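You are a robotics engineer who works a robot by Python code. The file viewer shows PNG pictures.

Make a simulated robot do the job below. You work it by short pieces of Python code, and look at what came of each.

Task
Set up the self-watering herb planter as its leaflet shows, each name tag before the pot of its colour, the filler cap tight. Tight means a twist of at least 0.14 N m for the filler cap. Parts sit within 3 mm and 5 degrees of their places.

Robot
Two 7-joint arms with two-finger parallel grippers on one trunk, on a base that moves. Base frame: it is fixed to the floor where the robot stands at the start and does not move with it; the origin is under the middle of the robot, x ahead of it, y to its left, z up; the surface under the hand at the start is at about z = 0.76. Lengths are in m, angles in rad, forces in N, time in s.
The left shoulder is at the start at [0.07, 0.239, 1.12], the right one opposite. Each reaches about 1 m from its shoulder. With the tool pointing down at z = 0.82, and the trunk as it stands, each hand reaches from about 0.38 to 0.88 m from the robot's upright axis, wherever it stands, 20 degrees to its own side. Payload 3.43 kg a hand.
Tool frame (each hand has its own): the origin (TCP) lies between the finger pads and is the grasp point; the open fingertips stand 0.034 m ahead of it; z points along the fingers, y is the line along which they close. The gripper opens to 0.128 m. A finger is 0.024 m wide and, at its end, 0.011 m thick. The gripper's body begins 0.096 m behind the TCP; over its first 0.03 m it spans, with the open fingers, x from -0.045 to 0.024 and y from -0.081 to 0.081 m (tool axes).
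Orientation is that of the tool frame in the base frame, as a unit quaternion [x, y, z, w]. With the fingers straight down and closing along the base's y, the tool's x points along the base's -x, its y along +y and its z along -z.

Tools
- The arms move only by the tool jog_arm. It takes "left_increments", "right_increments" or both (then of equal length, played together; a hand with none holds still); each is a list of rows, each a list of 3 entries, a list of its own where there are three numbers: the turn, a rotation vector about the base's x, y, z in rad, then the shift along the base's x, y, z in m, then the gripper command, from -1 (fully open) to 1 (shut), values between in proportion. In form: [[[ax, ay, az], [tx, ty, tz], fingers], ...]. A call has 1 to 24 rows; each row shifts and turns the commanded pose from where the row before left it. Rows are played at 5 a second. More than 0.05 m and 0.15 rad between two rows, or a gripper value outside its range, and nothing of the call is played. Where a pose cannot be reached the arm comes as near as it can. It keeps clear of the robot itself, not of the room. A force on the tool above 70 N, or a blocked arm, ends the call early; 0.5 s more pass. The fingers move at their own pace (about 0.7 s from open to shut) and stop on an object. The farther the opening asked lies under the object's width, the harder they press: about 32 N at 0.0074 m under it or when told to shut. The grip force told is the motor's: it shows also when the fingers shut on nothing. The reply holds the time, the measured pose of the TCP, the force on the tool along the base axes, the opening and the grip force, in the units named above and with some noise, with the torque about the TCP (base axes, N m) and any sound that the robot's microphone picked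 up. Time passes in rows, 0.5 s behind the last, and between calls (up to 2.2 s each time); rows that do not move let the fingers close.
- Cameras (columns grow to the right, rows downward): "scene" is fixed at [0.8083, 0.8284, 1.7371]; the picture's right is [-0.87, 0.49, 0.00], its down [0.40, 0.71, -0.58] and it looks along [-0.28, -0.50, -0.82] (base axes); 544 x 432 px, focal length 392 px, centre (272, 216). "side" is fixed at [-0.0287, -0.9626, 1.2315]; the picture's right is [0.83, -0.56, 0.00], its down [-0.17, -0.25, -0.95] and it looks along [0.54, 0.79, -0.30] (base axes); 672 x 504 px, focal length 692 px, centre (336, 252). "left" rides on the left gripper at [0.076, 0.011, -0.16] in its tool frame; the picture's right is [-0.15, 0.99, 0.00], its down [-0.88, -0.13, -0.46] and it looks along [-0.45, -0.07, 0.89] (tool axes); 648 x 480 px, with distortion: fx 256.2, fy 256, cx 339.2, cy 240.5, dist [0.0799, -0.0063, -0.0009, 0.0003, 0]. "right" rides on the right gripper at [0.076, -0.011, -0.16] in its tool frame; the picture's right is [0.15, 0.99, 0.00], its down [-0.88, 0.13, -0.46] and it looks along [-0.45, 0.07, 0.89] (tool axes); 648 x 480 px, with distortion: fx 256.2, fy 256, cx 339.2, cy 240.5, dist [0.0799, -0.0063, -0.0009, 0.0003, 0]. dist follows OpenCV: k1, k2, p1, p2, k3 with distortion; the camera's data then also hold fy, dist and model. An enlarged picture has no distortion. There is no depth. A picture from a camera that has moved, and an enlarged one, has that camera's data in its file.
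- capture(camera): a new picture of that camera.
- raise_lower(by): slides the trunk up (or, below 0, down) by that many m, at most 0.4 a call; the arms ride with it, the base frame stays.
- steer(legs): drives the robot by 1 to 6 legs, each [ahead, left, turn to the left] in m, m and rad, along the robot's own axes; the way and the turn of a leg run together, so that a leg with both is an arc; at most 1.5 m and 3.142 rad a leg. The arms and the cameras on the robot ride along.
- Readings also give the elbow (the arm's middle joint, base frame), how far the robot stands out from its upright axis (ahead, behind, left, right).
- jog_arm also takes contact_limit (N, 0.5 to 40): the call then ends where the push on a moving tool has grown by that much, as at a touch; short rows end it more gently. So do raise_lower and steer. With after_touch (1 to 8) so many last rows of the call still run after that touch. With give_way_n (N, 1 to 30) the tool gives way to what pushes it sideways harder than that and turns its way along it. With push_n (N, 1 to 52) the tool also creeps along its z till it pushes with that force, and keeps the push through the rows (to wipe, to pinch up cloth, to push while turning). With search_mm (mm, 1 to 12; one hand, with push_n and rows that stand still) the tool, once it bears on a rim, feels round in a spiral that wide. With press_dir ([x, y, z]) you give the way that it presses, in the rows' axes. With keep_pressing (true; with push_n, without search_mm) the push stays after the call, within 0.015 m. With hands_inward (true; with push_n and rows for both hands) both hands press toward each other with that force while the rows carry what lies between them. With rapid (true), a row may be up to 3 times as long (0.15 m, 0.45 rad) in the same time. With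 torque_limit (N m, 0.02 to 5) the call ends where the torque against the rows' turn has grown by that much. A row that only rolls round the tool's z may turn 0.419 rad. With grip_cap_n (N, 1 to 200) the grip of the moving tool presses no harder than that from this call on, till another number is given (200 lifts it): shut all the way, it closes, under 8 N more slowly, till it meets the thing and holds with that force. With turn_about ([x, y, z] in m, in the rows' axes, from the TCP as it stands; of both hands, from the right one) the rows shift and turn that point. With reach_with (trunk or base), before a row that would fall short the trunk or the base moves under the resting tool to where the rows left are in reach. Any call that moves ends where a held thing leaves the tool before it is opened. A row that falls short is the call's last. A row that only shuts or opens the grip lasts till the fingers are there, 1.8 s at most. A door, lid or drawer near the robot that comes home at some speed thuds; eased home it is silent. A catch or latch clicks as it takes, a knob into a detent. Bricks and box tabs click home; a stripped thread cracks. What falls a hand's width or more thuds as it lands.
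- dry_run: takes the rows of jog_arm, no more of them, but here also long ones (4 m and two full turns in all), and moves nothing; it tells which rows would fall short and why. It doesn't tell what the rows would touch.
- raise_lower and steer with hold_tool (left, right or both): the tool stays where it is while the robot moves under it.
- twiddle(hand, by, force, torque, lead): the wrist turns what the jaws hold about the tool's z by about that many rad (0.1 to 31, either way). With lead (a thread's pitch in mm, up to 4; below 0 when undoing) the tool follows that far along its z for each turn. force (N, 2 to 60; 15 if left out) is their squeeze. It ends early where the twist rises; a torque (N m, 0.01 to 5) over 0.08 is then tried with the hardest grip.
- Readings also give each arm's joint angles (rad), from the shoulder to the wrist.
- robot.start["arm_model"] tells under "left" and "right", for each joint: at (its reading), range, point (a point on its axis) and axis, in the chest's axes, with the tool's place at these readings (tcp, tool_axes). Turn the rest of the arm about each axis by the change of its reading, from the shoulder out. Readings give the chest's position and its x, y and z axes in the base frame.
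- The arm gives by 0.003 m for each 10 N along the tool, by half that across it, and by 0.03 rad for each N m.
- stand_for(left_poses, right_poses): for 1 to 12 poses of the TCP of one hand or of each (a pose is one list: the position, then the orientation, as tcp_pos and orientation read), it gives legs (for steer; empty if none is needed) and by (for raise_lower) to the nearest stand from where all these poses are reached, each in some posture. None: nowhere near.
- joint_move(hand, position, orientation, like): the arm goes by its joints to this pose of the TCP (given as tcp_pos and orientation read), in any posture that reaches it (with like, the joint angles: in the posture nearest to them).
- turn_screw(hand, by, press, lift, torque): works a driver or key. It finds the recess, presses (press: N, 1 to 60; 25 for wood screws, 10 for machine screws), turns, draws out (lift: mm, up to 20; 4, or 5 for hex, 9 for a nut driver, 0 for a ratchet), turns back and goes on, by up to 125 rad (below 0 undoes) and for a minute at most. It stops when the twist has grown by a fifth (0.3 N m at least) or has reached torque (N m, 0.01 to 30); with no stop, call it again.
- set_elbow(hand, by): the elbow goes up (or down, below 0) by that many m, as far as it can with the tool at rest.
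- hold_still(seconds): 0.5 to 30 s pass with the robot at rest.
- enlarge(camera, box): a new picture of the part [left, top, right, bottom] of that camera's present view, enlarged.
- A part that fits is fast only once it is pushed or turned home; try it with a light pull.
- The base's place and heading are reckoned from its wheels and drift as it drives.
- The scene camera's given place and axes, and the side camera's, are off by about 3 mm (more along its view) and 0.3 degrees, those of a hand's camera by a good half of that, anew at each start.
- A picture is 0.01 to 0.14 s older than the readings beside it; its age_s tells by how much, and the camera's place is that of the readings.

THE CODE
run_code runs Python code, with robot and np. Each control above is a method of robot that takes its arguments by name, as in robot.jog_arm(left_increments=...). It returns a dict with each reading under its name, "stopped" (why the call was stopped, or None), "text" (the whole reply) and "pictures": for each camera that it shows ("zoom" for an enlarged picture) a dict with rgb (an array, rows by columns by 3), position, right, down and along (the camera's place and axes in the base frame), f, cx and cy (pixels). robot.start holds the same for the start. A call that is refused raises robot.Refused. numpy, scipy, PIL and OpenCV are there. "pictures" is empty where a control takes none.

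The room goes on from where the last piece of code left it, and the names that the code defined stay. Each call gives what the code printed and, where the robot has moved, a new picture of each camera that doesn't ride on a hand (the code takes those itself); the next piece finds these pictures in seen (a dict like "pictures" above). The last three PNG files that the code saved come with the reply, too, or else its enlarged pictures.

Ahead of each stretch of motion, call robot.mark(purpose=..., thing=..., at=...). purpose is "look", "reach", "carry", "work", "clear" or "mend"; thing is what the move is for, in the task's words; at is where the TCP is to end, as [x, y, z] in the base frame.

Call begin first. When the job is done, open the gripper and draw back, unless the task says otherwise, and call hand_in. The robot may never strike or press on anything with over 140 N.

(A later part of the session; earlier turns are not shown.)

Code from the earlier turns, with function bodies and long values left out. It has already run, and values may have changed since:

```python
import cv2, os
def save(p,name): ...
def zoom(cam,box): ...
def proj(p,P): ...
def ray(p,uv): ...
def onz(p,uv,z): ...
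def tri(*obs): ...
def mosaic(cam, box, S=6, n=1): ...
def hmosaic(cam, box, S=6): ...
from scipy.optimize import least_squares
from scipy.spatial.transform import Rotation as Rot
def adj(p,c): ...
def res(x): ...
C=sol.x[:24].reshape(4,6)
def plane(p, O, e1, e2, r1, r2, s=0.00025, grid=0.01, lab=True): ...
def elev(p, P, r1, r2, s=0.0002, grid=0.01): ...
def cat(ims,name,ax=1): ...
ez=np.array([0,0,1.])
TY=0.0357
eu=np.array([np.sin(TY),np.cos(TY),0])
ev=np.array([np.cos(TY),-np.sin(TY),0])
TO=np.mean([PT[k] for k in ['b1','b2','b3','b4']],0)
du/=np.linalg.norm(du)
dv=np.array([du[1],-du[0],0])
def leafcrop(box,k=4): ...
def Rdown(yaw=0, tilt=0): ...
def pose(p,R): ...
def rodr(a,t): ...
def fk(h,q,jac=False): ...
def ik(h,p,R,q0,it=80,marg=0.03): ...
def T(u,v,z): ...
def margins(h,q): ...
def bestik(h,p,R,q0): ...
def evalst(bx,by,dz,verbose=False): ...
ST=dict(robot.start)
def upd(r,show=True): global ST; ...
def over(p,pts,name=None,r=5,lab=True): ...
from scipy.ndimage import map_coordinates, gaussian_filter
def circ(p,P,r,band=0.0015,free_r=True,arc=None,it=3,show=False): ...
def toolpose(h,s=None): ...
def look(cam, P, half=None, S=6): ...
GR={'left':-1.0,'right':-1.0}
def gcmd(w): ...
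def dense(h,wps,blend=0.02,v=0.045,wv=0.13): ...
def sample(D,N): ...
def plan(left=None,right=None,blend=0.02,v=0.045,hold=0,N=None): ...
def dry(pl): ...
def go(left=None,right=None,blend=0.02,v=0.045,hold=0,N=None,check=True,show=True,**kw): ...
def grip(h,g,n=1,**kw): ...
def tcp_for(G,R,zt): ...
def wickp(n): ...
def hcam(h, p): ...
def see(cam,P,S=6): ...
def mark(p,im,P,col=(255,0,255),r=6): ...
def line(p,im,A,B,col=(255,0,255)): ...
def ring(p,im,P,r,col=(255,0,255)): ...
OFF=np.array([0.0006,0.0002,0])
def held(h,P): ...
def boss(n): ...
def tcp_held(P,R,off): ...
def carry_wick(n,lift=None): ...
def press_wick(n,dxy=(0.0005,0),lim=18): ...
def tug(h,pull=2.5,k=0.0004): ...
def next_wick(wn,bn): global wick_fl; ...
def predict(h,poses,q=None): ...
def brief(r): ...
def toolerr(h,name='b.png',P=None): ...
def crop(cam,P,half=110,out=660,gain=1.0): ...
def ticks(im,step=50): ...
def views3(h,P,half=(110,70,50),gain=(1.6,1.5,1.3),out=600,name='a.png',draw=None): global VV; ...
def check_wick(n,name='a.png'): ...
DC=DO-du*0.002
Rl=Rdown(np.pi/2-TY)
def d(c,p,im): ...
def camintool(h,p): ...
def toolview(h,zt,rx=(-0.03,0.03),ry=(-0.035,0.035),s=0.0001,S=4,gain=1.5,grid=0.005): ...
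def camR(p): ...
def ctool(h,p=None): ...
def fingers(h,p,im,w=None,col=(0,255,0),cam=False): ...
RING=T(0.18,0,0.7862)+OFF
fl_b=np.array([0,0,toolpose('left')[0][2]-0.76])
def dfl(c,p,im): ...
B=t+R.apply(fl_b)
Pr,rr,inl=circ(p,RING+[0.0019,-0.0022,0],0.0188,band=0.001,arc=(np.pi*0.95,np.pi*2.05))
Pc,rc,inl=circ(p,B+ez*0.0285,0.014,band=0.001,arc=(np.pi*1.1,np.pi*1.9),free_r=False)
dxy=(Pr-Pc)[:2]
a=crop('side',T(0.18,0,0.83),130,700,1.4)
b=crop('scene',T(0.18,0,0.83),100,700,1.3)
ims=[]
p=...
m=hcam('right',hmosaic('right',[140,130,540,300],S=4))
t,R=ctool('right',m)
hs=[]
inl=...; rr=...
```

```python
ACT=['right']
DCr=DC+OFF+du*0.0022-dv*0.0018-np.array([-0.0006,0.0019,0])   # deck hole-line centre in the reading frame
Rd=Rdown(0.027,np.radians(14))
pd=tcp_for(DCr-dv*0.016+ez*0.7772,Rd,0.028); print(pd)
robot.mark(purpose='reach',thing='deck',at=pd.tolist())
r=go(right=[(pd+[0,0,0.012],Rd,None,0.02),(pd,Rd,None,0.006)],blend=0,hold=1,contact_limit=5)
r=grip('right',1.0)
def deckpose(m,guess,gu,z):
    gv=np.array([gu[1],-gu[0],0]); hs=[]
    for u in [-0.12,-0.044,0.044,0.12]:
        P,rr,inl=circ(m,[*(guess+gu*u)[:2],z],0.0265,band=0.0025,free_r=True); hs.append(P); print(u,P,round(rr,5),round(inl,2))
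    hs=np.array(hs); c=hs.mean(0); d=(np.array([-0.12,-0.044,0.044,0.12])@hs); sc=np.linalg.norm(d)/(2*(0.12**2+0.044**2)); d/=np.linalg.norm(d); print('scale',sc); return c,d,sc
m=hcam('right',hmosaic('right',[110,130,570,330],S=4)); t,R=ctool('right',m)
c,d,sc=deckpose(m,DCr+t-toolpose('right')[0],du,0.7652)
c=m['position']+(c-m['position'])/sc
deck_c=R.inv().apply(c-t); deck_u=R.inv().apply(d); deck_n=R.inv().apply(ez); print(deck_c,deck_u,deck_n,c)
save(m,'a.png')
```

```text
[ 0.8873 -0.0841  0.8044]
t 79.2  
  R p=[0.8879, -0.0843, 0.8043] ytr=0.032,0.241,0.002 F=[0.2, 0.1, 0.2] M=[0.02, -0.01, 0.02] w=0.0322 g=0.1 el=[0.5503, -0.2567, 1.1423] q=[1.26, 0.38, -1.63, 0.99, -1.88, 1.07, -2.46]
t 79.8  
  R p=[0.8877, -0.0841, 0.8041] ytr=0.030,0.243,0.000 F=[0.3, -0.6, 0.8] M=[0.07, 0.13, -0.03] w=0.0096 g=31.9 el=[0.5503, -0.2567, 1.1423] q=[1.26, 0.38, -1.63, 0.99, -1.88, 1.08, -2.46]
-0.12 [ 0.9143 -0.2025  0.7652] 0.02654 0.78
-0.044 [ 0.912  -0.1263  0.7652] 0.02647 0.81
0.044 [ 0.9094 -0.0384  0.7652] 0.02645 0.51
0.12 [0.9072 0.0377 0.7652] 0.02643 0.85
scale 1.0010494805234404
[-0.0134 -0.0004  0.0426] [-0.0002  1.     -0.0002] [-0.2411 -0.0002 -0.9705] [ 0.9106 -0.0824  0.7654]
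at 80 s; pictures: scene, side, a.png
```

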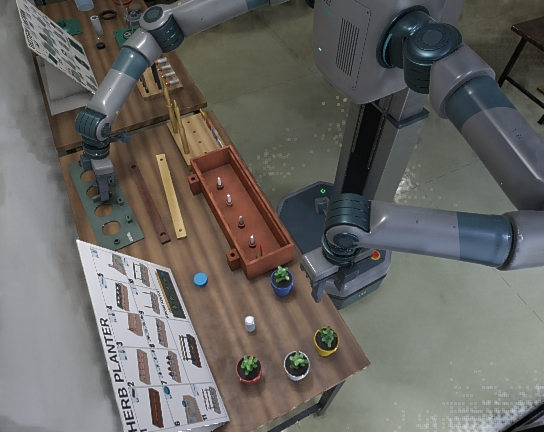

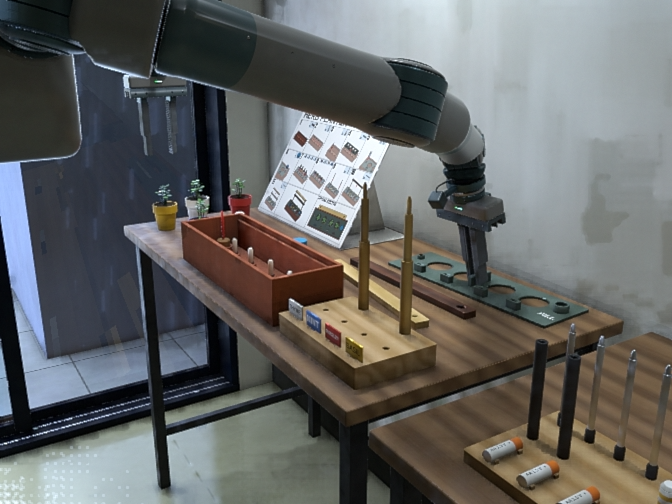

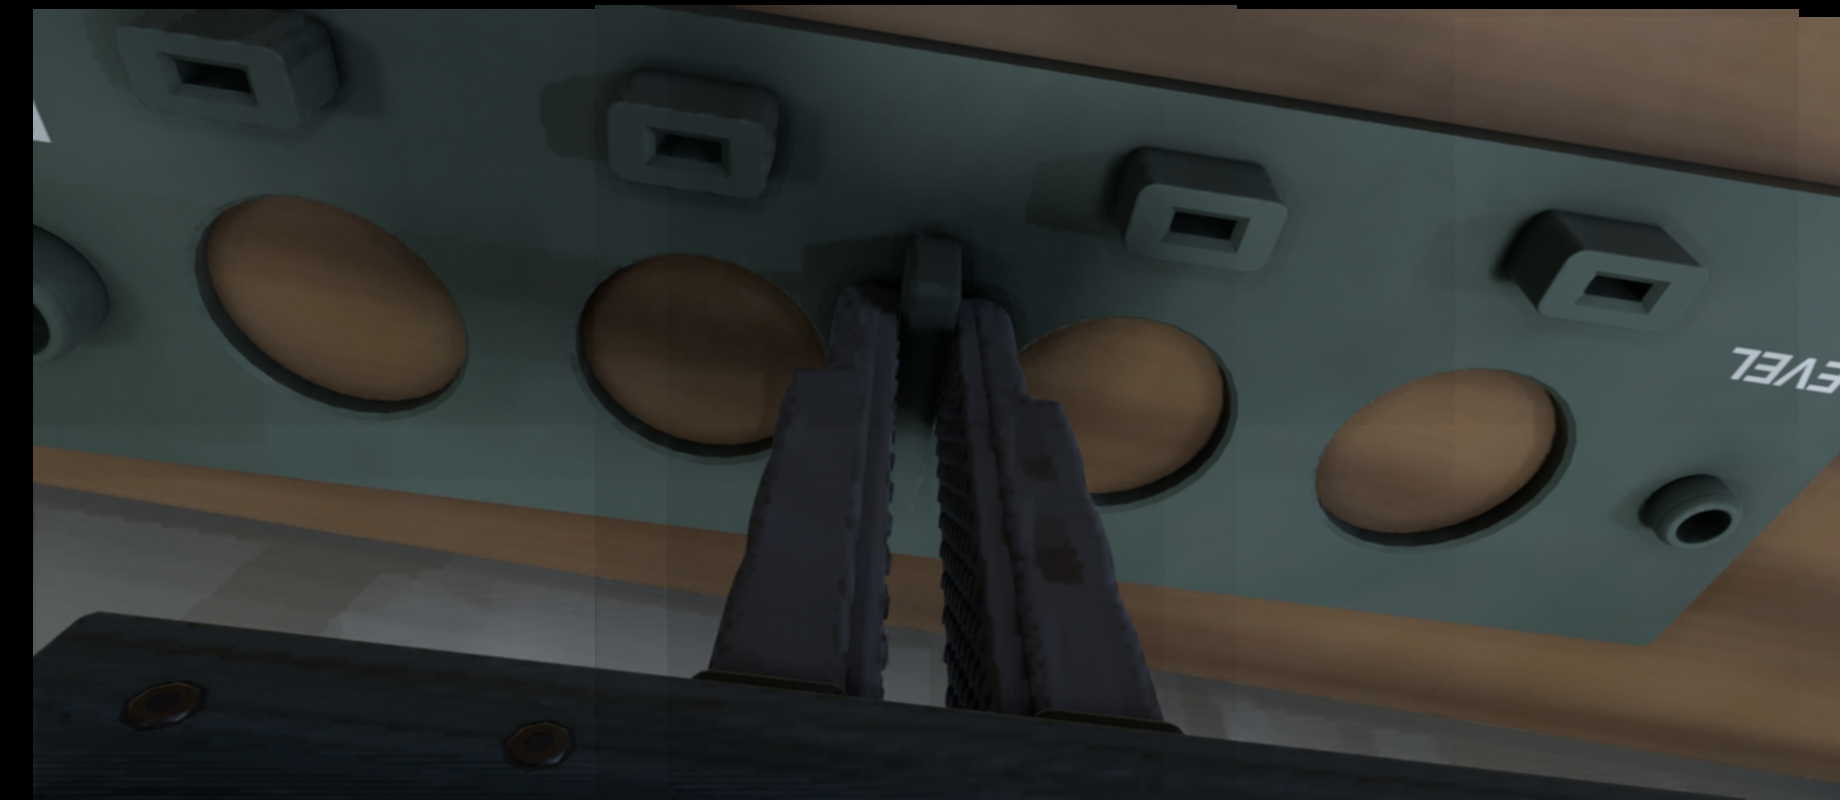

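```python
Rd2=Rdown(-TY+0.001,0.243)
def deck_tcp(z): return tcp_held(T(0,0,z)+OFF,Rd2,deck_c)
q=deck_tcp(0.877); print(q)
robot.mark(purpose='carry',thing='deck',at=deck_tcp(0.837).tolist())
t,R=toolpose('right'); zc=q[2]+0.02
r=go(right=[(t+[0,0,0.012],R,None,0.012),([t[0]-0.01,t[1],0.88],R),([0.745,0.0,zc],Rd2),([0.66,q[1],zc],Rd2),([q[0]+0.01,q[1],zc],Rd2),(q,Rd2,None,0.015)],v=0.036,blend=0.02,hold=2)
md2=adj(mosaic('side',[165,175,365,330],S=6),C[1]); ms3=adj(mosaic('scene',[170,120,310,290]),C[0])
save(md2,'a.png'); save(ms3,'b.png')
m=hcam('right',hmosaic('right',[60,100,620,330],S=3)); save(m,'c.png')
```

```text
[0.5426 0.1781 0.9152]
t 84.1  
  R p=[0.5438, 0.1776, 0.9145] ytr=-0.036,0.243,0.000 F=[0.0, 0.7, -2.7] M=[0.03, 0.03, 0.0] w=0.0096 g=32.1 el=[0.5798, -0.1477, 1.1665] q=[1.35, 0.12, -1.7, 2.05, -2.07, 1.63, -1.16]
at 84 s; pictures: scene, side, a.png, b.png, c.png
```

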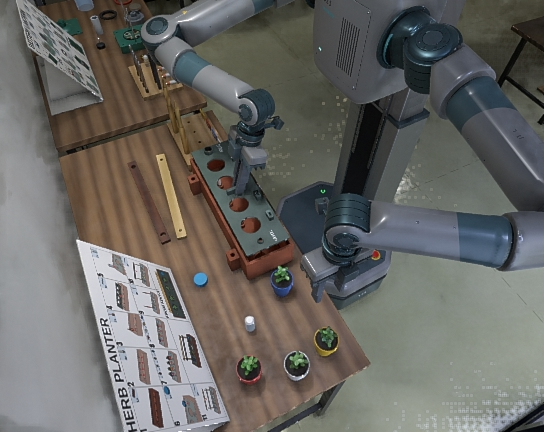

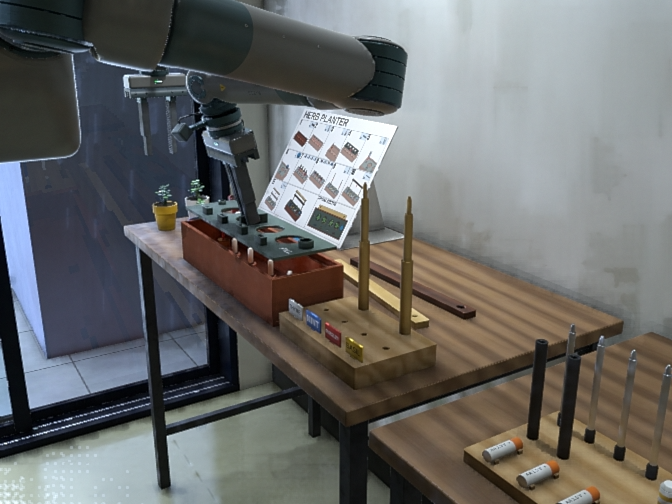

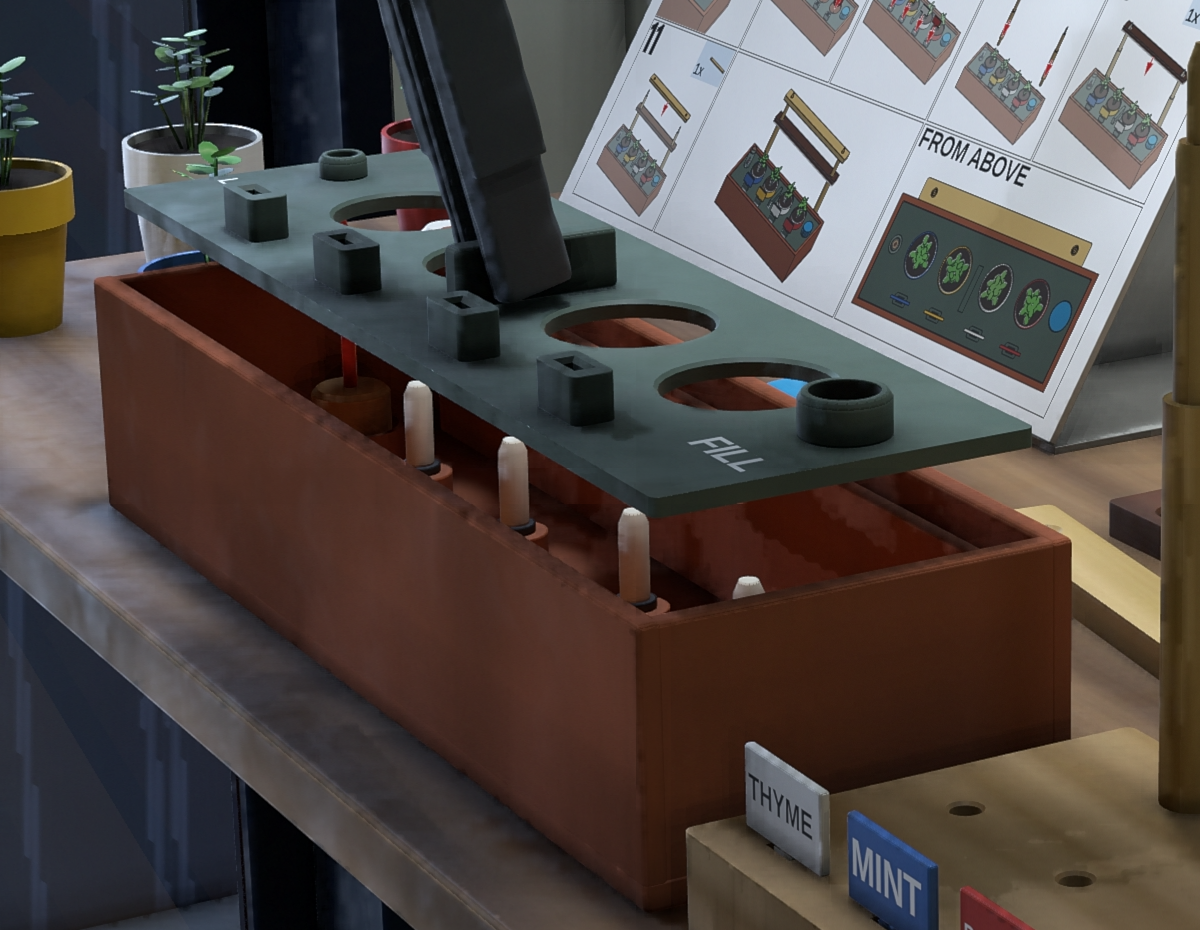

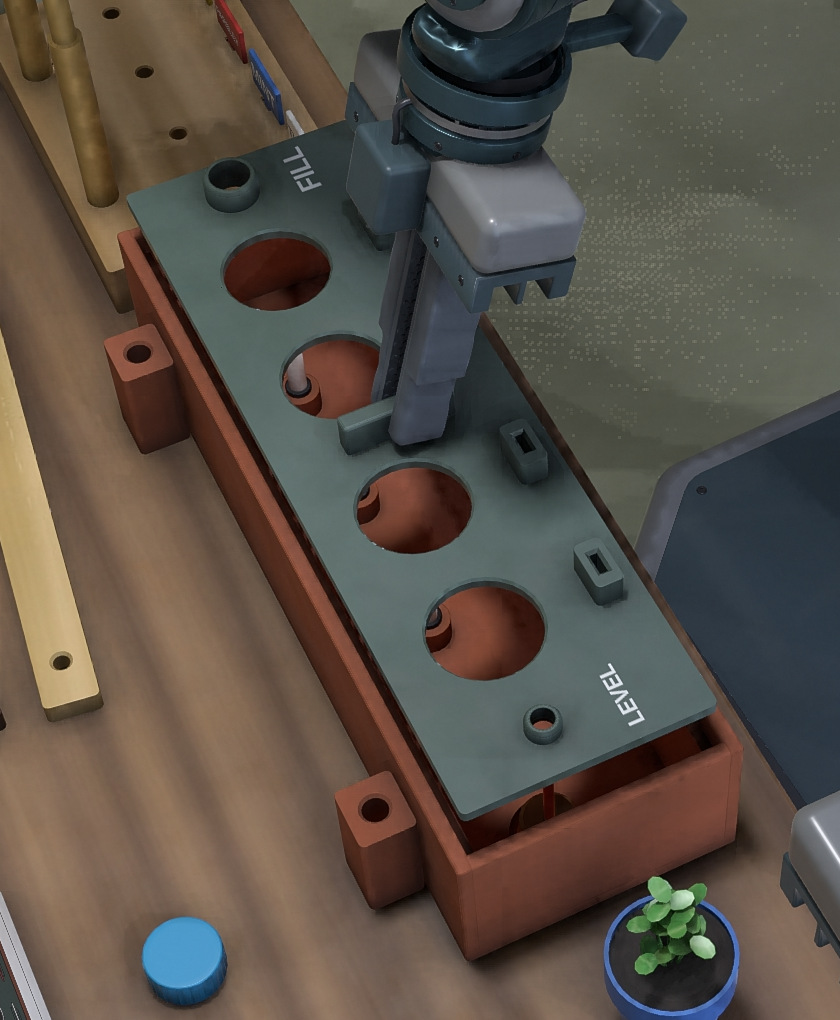

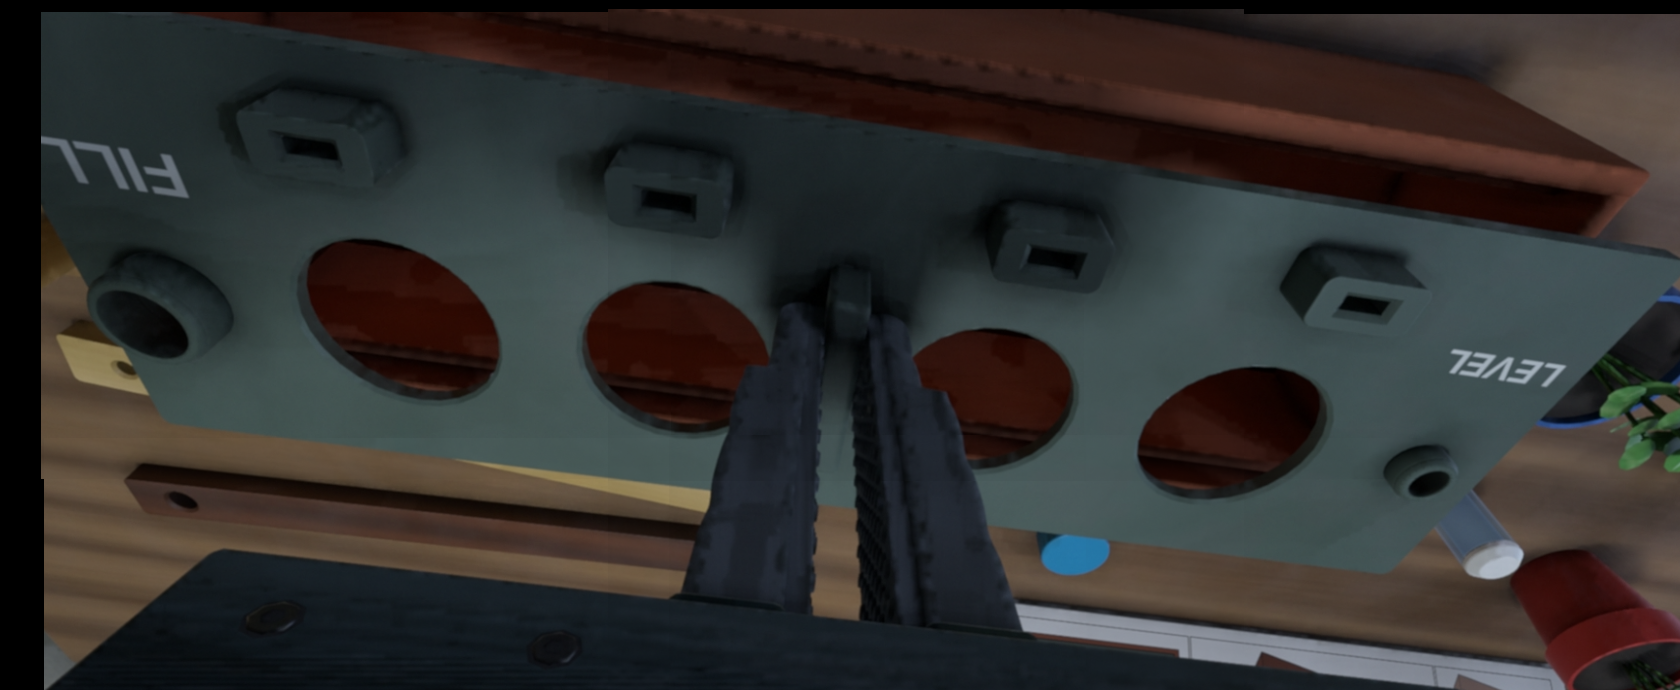

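```python
def seg(a,b,n=30,trim=0.04):
    a,b=np.array(a,float),np.array(b,float); s=np.linspace(trim,1-trim,n)[:,None]; return a+(b-a)*s,np.tile((b-a)/np.linalg.norm(b-a),(n,1))
def arc(c,r,a0=0,a1=2*np.pi,n=30):
    th=np.linspace(a0,a1,n); return np.array(c,float)+r*np.stack([np.cos(th),np.sin(th),0*th],1),np.stack([-np.sin(th),np.cos(th),0*th],1)
def edgefit(items,O,R,free=(0,1,2,3,4,5),bands=(7,4,2.5,2),prior=(0.01,0.01,0.01,0.03,0.03,0.03),name=None):
    # items: (picture, [curves]); object frame x=v, y=u, z up
    x=np.zeros(6); O=np.array(O,float); data=[]
    for p,cs in items:
        data.append((p,np.log(gaussian_filter(p['rgb'].astype(np.float32),(0.9,0.9,0))+10),np.vstack([c[0] for c in cs]),np.vstack([c[1] for c in cs])))
    W=lambda x,P: O+x[:3]+(Rot.from_rotvec(x[3:])*R).apply(P)
    for b in bands:
        M=[]
        for p,im,P,Tn in data:
            uv=proj(p,W(x,P)); tt=proj(p,W(x,P+Tn*1e-4))-uv; tt/=np.linalg.norm(tt,axis=1)[:,None]; nn=np.stack([-tt[:,1],tt[:,0]],1)
            s=np.arange(-b,b+0.01,0.25); Q=uv[:,None]+nn[:,None]*s[None,:,None]
            val=sum(np.stack([map_coordinates(im[...,c],[Q[...,1]+k*tt[:,None,1],Q[...,0]+k*tt[:,None,0]],order=1,mode='nearest') for c in range(3)],-1) for k in(-1.5,0,1.5))
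            g=np.linalg.norm(np.gradient(val,axis=1),axis=2); j=g.argmax(1); w=np.sqrt(np.clip(g.max(1)/np.percentile(g.max(1),50),0,1)); w[(j==0)|(j==len(s)-1)]=0
            M.append((p,P,uv+nn*s[j][:,None],nn,w))
        def f(y,pr=True):
            xx=np.zeros(6); xx[list(free)]=y
            return np.concatenate([w*np.sum((proj(p,W(xx,P))-e)*nn,1) for p,P,e,nn,w in M]+([y/np.array(prior)[list(free)]] if pr else []))
        so=least_squares(f,x[list(free)],loss='cauchy',f_scale=0.7,x_scale=1e-3); x[list(free)]=so.x
    if name:
        ims=[]
        for p,im,P,Tn in data:
            o=p['rgb'].copy()
            for uv in proj(p,W(x,P)): cv2.circle(o,(int(round(uv[0]*16)),int(round(uv[1]*16))),16,(255,0,255),-1,cv2.LINE_AA,4)
            ims.append(o)
        cat(ims,name)
    return x,float(np.median(np.abs(f(so.x,False))))
RT=Rot.from_euler('z',-TY)
def deck_curves(view):
    L,f,b=0.201,-0.073,0.049
    if view=='scene': return [seg([b,-L,0],[b,L,0],50),seg([b,-L,0],[-0.05,-L,0]),seg([f,0.04,0],[f,L,0]),seg([b,L,-0.005],[f,L,-0.005]),arc([0,-0.18,0.0135],0.0105),arc([0,0.18,0.0087],0.0052,n=16)]+[arc([0,u,-0.005],0.0265,np.pi*1.15,np.pi*1.75,20) for u in(-0.12,0.044,0.12)]+[arc([0,u,0],0.0275,np.pi*0.2,np.pi*0.7,20) for u in(-0.12,0.044,0.12)]
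    return [seg([b,-L,0],[b,-0.02,0],30),seg([f,-L,-0.005],[f,L,-0.005],50),seg([f,-L,-0.005],[b,-L,-0.005]),seg([f,-L,0],[b,-L,0]),seg([f,L,0],[0.0,L,0],15),arc([0,-0.18,0.0135],0.0105),arc([0,0.18,0.0087],0.0052,n=16)]+[arc([0,u,-0.005],0.0265,np.pi*0.1,np.pi*0.6,20) for u in(-0.12,-0.044)]
x,e=edgefit([(ms3,deck_curves('scene')),(md2,deck_curves('side'))],T(0,0,0.877),RT,bands=(9,6,4,2.5,2),name='a.png'); print('deck',x,e)
for n,a,b in [('level',(543,717),(342,154)),('fill',(231,175),(845,391)),('slot4',(598,561),(256,190)),('slot3',(524,438),(347,238))]:
    P,e=tri((ms3,a),(md2,b)); print(n,(P-TO)@eu,(P-TO)@ev,P[2],e)
def trough_curves(view):
    L,f,b=0.2095,-0.0815,0.0575
    if view=='scene': return [seg([b-0.007,0.12,0.845],[b-0.007,L-0.007,0.845],15),seg([b-0.007,L-0.007,0.845],[f+0.007,L-0.007,0.845]),seg([f,L,0.76],[f,L,0.84],15),seg([b,L,0.76],[b,L,0.84],15),seg([b,-L,0.845],[b,-0.17,0.845],10)]+[seg([0.0875,u-0.013,0.8205],[0.0875,u+0.013,0.8205],10) for u in(-0.15,0.15)]+[arc([0.073,u,0.819],0.006,n=20) for u in(-0.15,0.15)]
    return [seg([f+0.007,-0.1,0.845],[f+0.007,L-0.01,0.845]),seg([f,L,0.765],[f,L,0.84]),seg([b,-L,0.80],[b,-L,0.84],15),seg([-0.03,-L+0.007,0.845],[b-0.01,-L+0.007,0.845])]
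xt,e=edgefit([(ms3,trough_curves('scene')),(md2,trough_curves('side'))],TO,RT,free=(0,1,2,5),bands=(4,2.5,2),name='b.png'); print('trough',xt,e)
```

```text
deck [ 0.0009 -0.0003  0.0002  0.001  -0.0105  0.0006] 0.2050109684235627
level 0.1780748992799618 0.0008945625202394535 0.8861960938395212 [0.0003, 0.0003]
fill -0.17797890056115728 0.0009637180525823297 0.8900441303672632 [0.0002, 0.0002]
slot4 0.12006589854498995 -0.05464027622468028 0.8929416647286103 [0.0001, 0.0001]
slot3 0.04308148179786285 -0.055337196976002874 0.8936132488097792 [0.0001, 0.0001]
trough [-0.0008 -0.0005 -0.      0.      0.      0.    ] 0.2115154543041402
at 84 s; pictures: none, as the robot has not moved
```

```python
def nudge(h,d,rot=(0,0,0),n=4,hold=1,about=None,then=None,m=0,**kw):
    # spread a small correction over n rows, then optionally go straight on over m rows
    g=GR[h]; d=np.array(d,float); rot=np.array(rot,float)
    if about is not None:
        a=np.array(about,float); d=d+a-Rot.from_rotvec(rot).apply(a)
    rows=[[(rot/n).tolist(),(d/n).tolist(),g]]*n
    if then is not None: rows+=[[[0,0,0],(np.array(then,float)/m).tolist(),g]]*m
    rows+=[[[0,0,0],[0,0,0],g]]*hold
    return upd(robot.jog_arm(**{h+'_increments':rows},**kw))
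r=nudge('right',[-0.0012,0,-0.004],rot=(-0.001,0.009,-0.0006),about=[0.02,0,-0.038],n=2,then=[0,0,-0.0205],m=5,hold=2,contact_limit=3)
def deckcheck(z):
    global md2,ms3
    md2=adj(mosaic('side',[165,185,355,320],S=6),C[1]); ms3=adj(mosaic('scene',[175,130,305,285]),C[0])
    x,e=edgefit([(ms3,deck_curves('scene')),(md2,deck_curves('side'))],T(0,0,z),RT,bands=(7,5,3,2),name='a.png'); print('deck',x,e); return x
x=deckcheck(0.853)
```

```text
t 86.4  
  R p=[0.5413, 0.1777, 0.8895] ytr=-0.034,0.243,-0.002 F=[0.3, 1.2, -2.2] M=[0.01, 0.01, 0.01] w=0.0096 g=32.0 el=[0.5725, -0.1455, 1.1511] q=[1.31, 0.12, -1.74, 2.03, -2.11, 1.61, -1.16]
deck [ 0.0001 -0.0007 -0.0011  0.0037  0.0107  0.0031] 0.2850468488640717
at 86 s; pictures: scene, side, a.png
```

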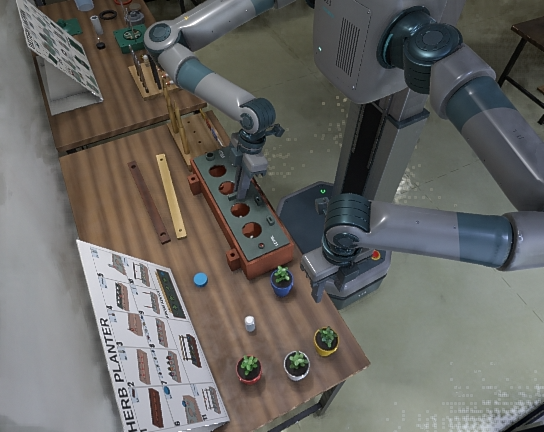

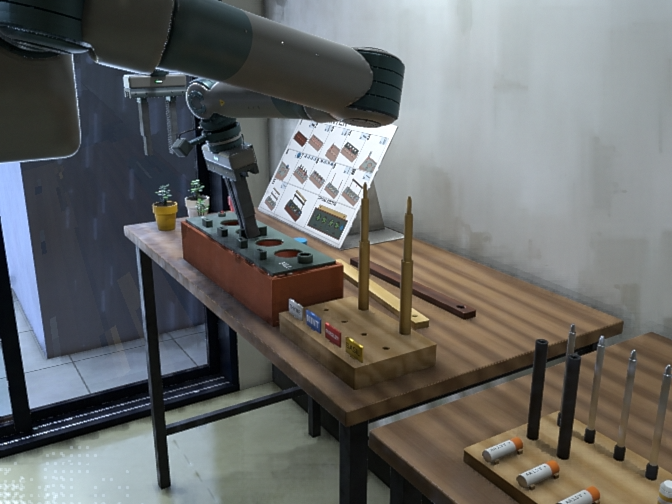

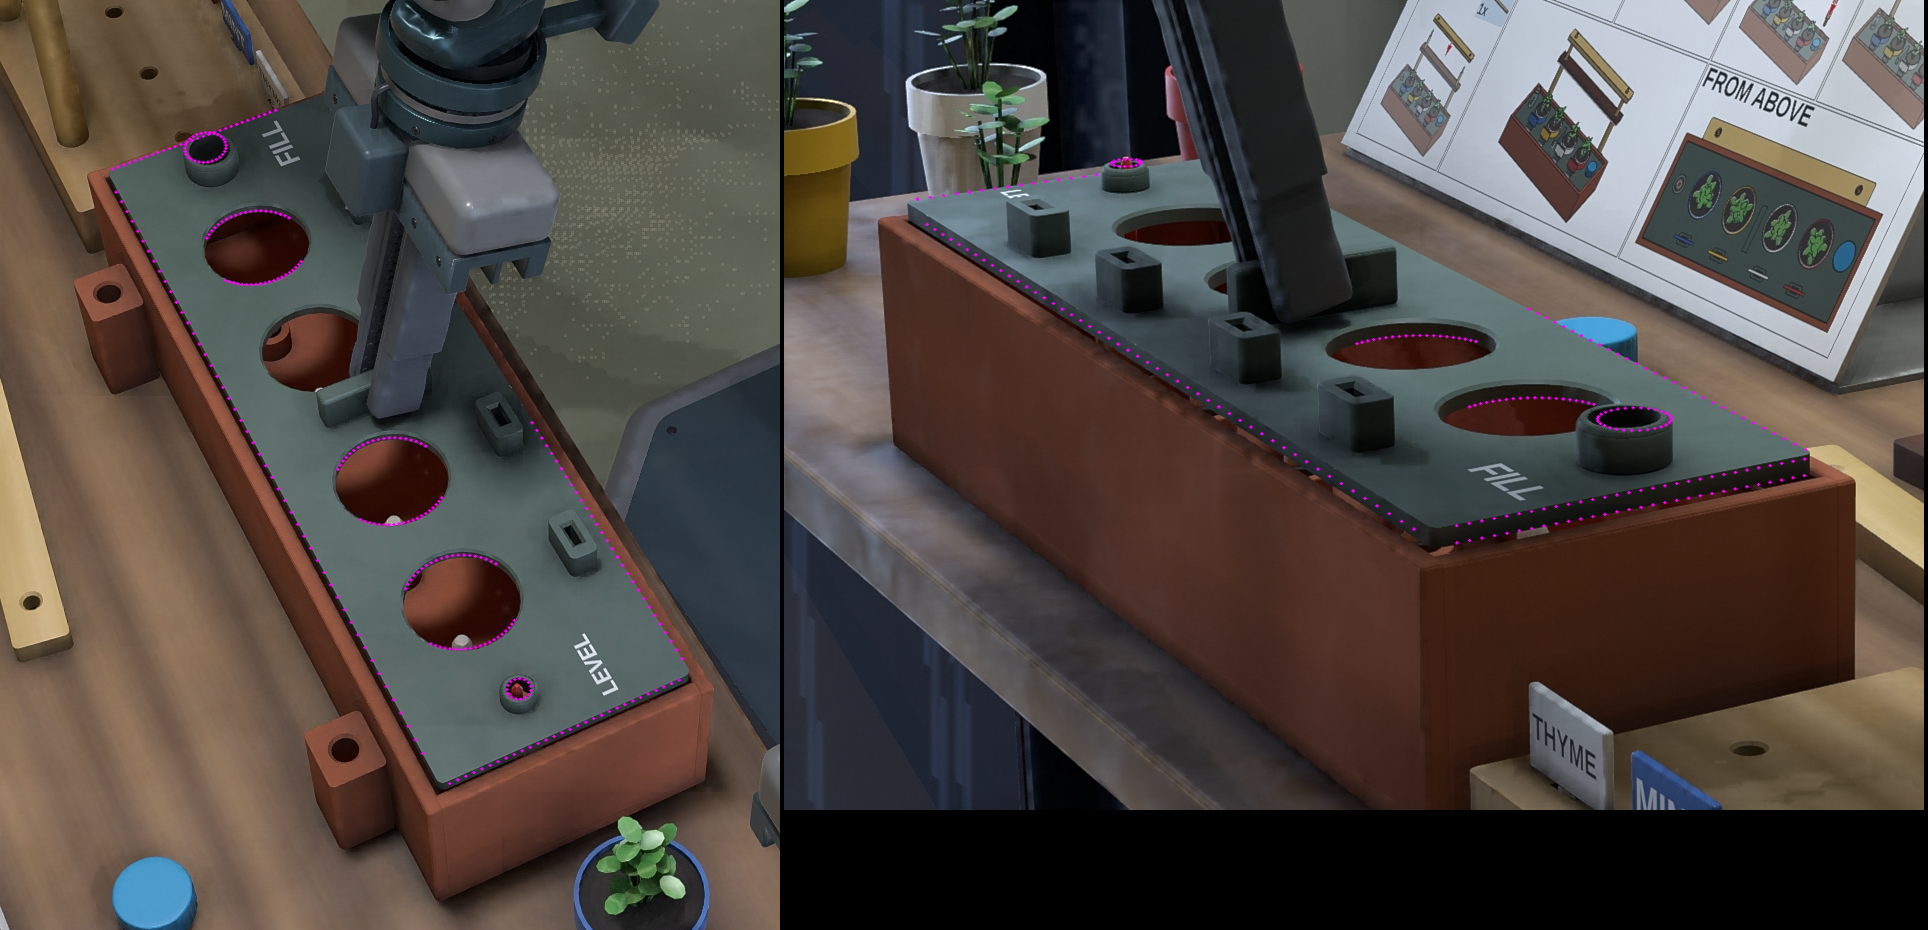

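```python
for n,a,b in [('fill',(207,147),(1634-784,419)),('slot4',(572,529),(1036-784,205)),('slot3',(498,408),(1125-784,257))]:
    P,e=tri((ms3,a),(md2,b)); print(n,(P-TO)@eu,(P-TO)@ev,P[2],e)
m=hcam('right',hmosaic('right',[30,70,648,330],S=3))
def corner(p,z,u,v,gain=1.6):
    im=plane(p,T(0,0,z),-eu,ev,(-u-0.022,-u+0.022),(v-0.022,v+0.022),s=0.0001,grid=0.005); return np.clip(im*float(gain),0,255).astype(np.uint8)
rows=[]
for z in [0.8525,0.845]:
    rows.append(np.concatenate([corner(ms3,z,0.2,0.049),corner(ms3,z,0.2,-0.073),corner(ms3,z,-0.2,0.049),corner(md2,z,-0.2,-0.073,2)],1))
cat(rows,'a.png',0)
t,R=ctool('right',m); c=t+R.apply(deck_c); print(c,(c-TO)@eu,(c-TO)@ev)
cat([np.clip(plane(m,T(0,0,z),-eu,ev,(-0.23,0.23),(-0.10,-0.045),s=0.00025,grid=0.005)*1.8,0,255).astype(np.uint8) for z in [c[2],c[2]-0.0075]],'b.png',0)
```

```text
fill -0.1806424674040701 0.0003532129729470166 0.8646216982432607 [0.0005, 0.0005]
slot4 0.11876855276844384 -0.057749348143908065 0.86776571196714 [0.0005, 0.0005]
slot3 0.041850031028509496 -0.058329783603919015 0.8682175398883856 [0.0008, 0.0008]
[0.5641 0.1778 0.8511] 0.0011133879850367884 -0.0011678699030918413
at 86 s; pictures: a.png, b.png
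```

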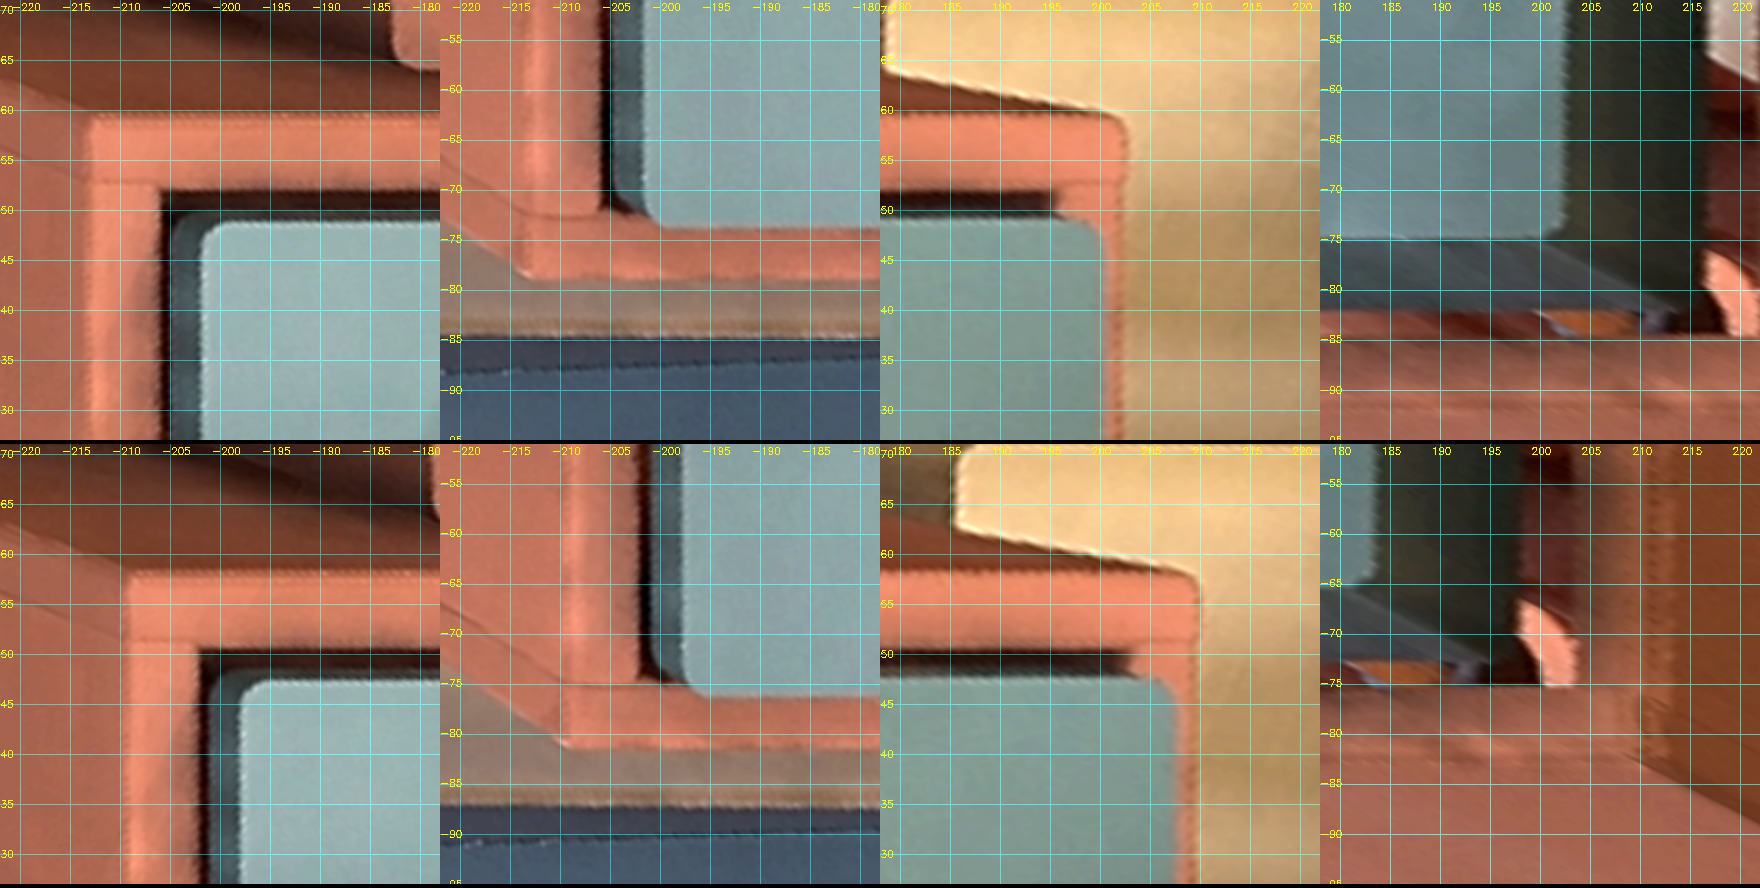

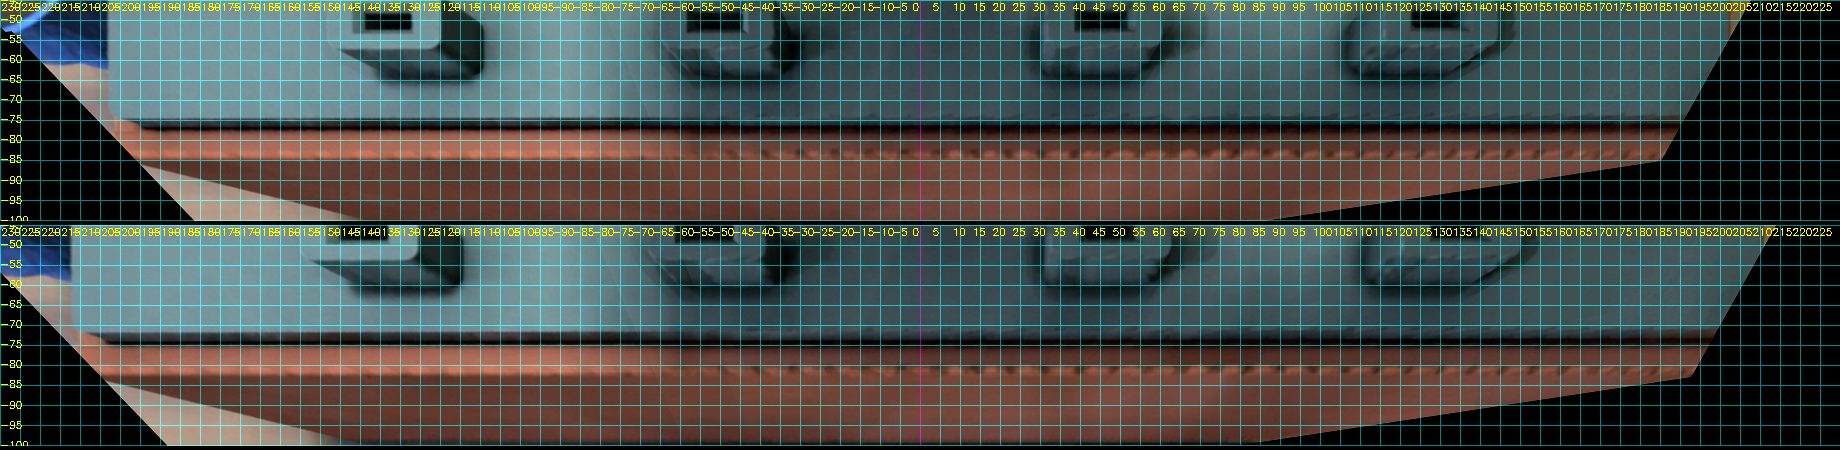

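```python
r=nudge('right',[0.0004,-0.0004,-0.001],n=1,then=[0,0,-0.018],m=7,hold=2,contact_limit=5)
x=deckcheck(0.838)
```

```text
t 88.8 ["stopped in row 10 (right hand): the force on the tool changed by as much as was asked; the commanded pose now lies on the row's line, as far along as the tool got"] STOPPED
  R p=[0.5424, 0.1783, 0.876] ytr=-0.036,0.241,-0.002 F=[0.4, 0.6, -3.6] M=[-0.02, -0.02, 0.0] w=0.0096 g=32.2 el=[0.5714, -0.1459, 1.1406] q=[1.3, 0.12, -1.76, 2.01, -2.14, 1.59, -1.17]
deck [ 0.0004 -0.0002  0.0003 -0.0015 -0.0025  0.0017] 0.2193957445798294
at 89 s; pictures: scene, side, a.png
```

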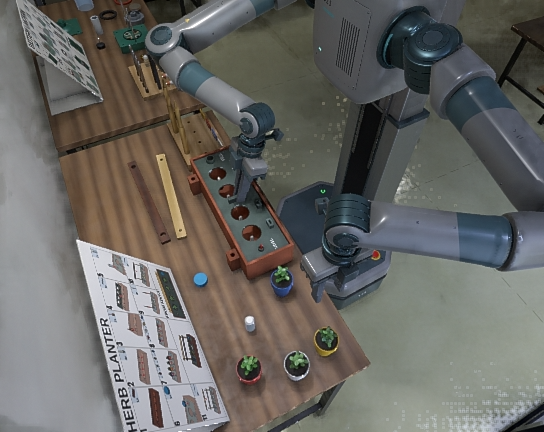

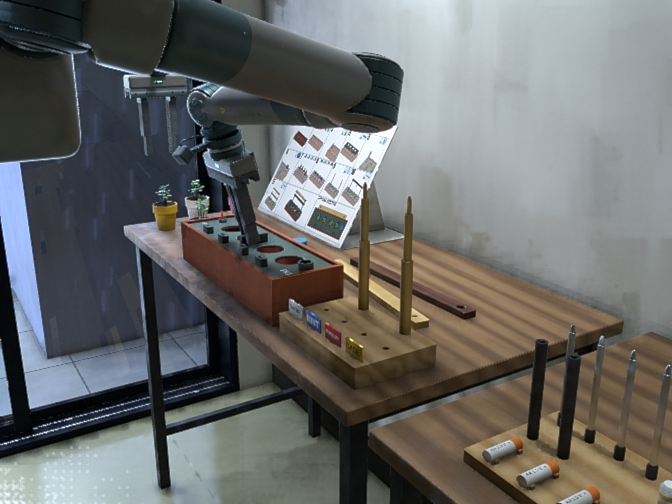

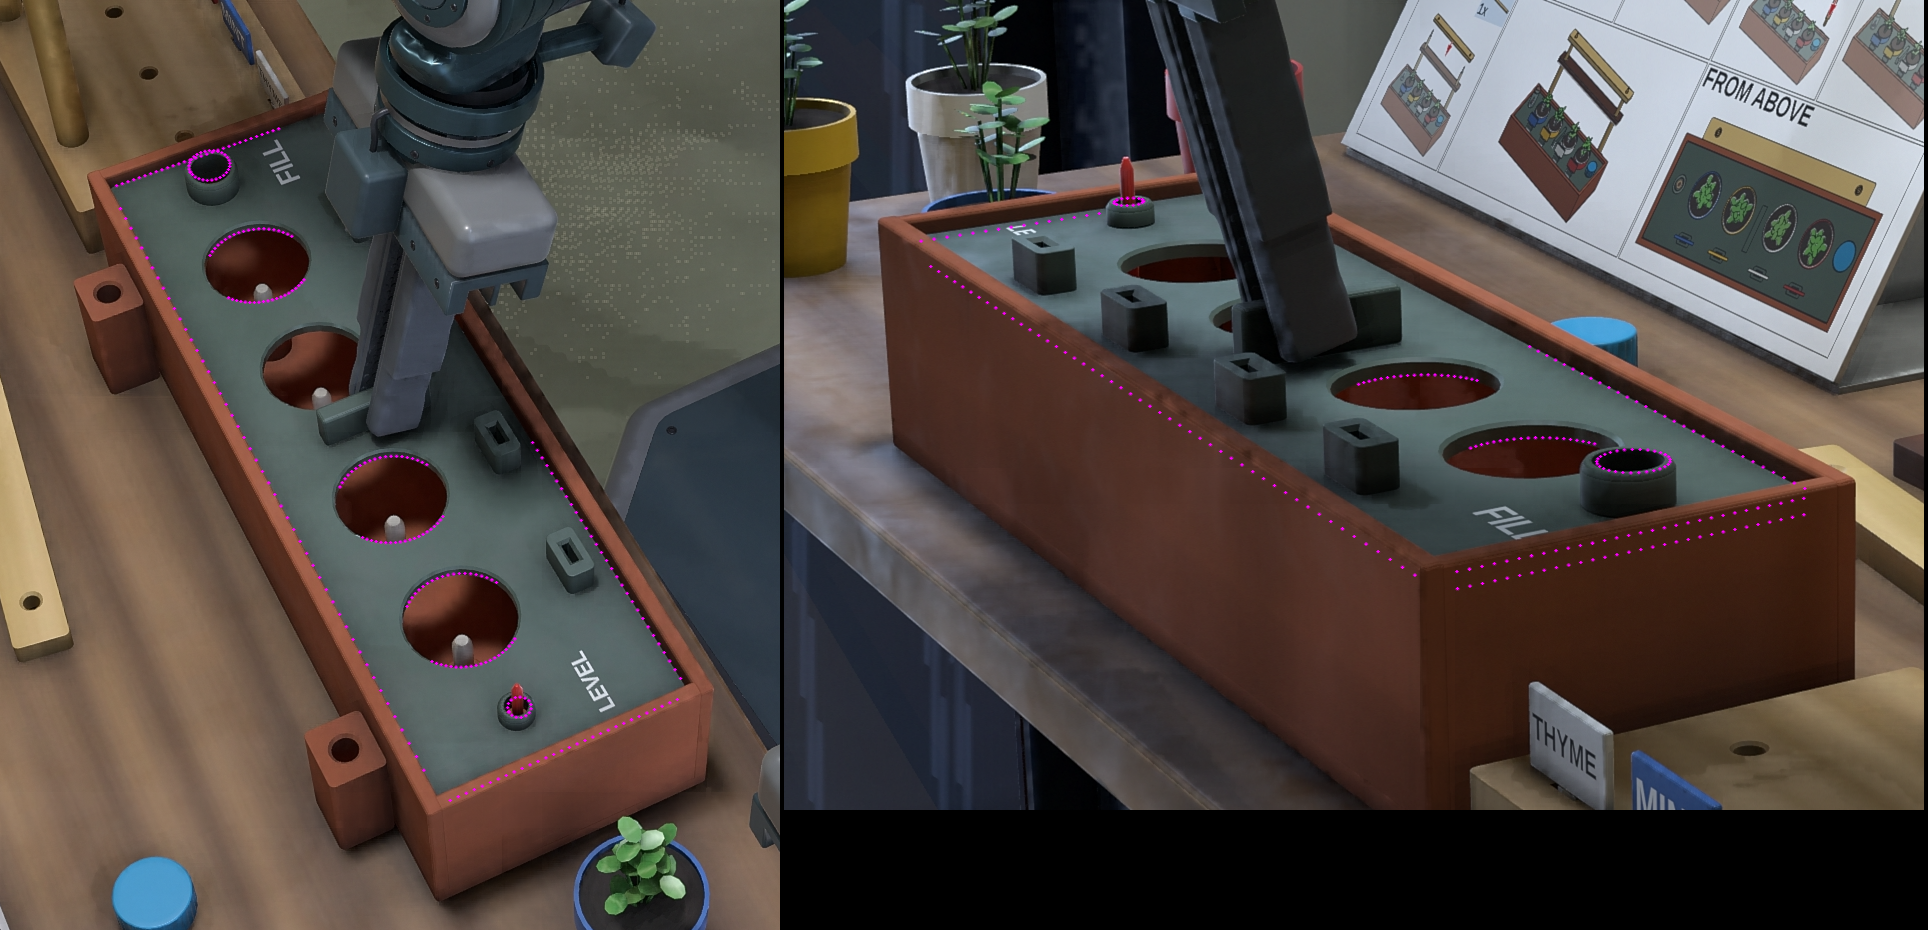

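```python
robot.mark(purpose='work',thing='deck',at=ST['right_tcp_pos'])
r=nudge('right',[0,0,-0.0055],n=3,hold=2)
x=deckcheck(0.838)
```

```text
t 89.8  
  R p=[0.5421, 0.1784, 0.8758] ytr=-0.038,0.245,0.001 F=[0.9, 0.3, 12.1] M=[-0.06, 0.07, -0.02] w=0.0096 g=31.6 el=[0.5753, -0.1458, 1.1437] q=[1.3, 0.12, -1.76, 2.01, -2.14, 1.59, -1.17]
deck [ 0.0003 -0.0002  0.0003 -0.0012 -0.0022  0.002 ] 0.2219891886876131
at 90 s; pictures: scene, side, a.png
```

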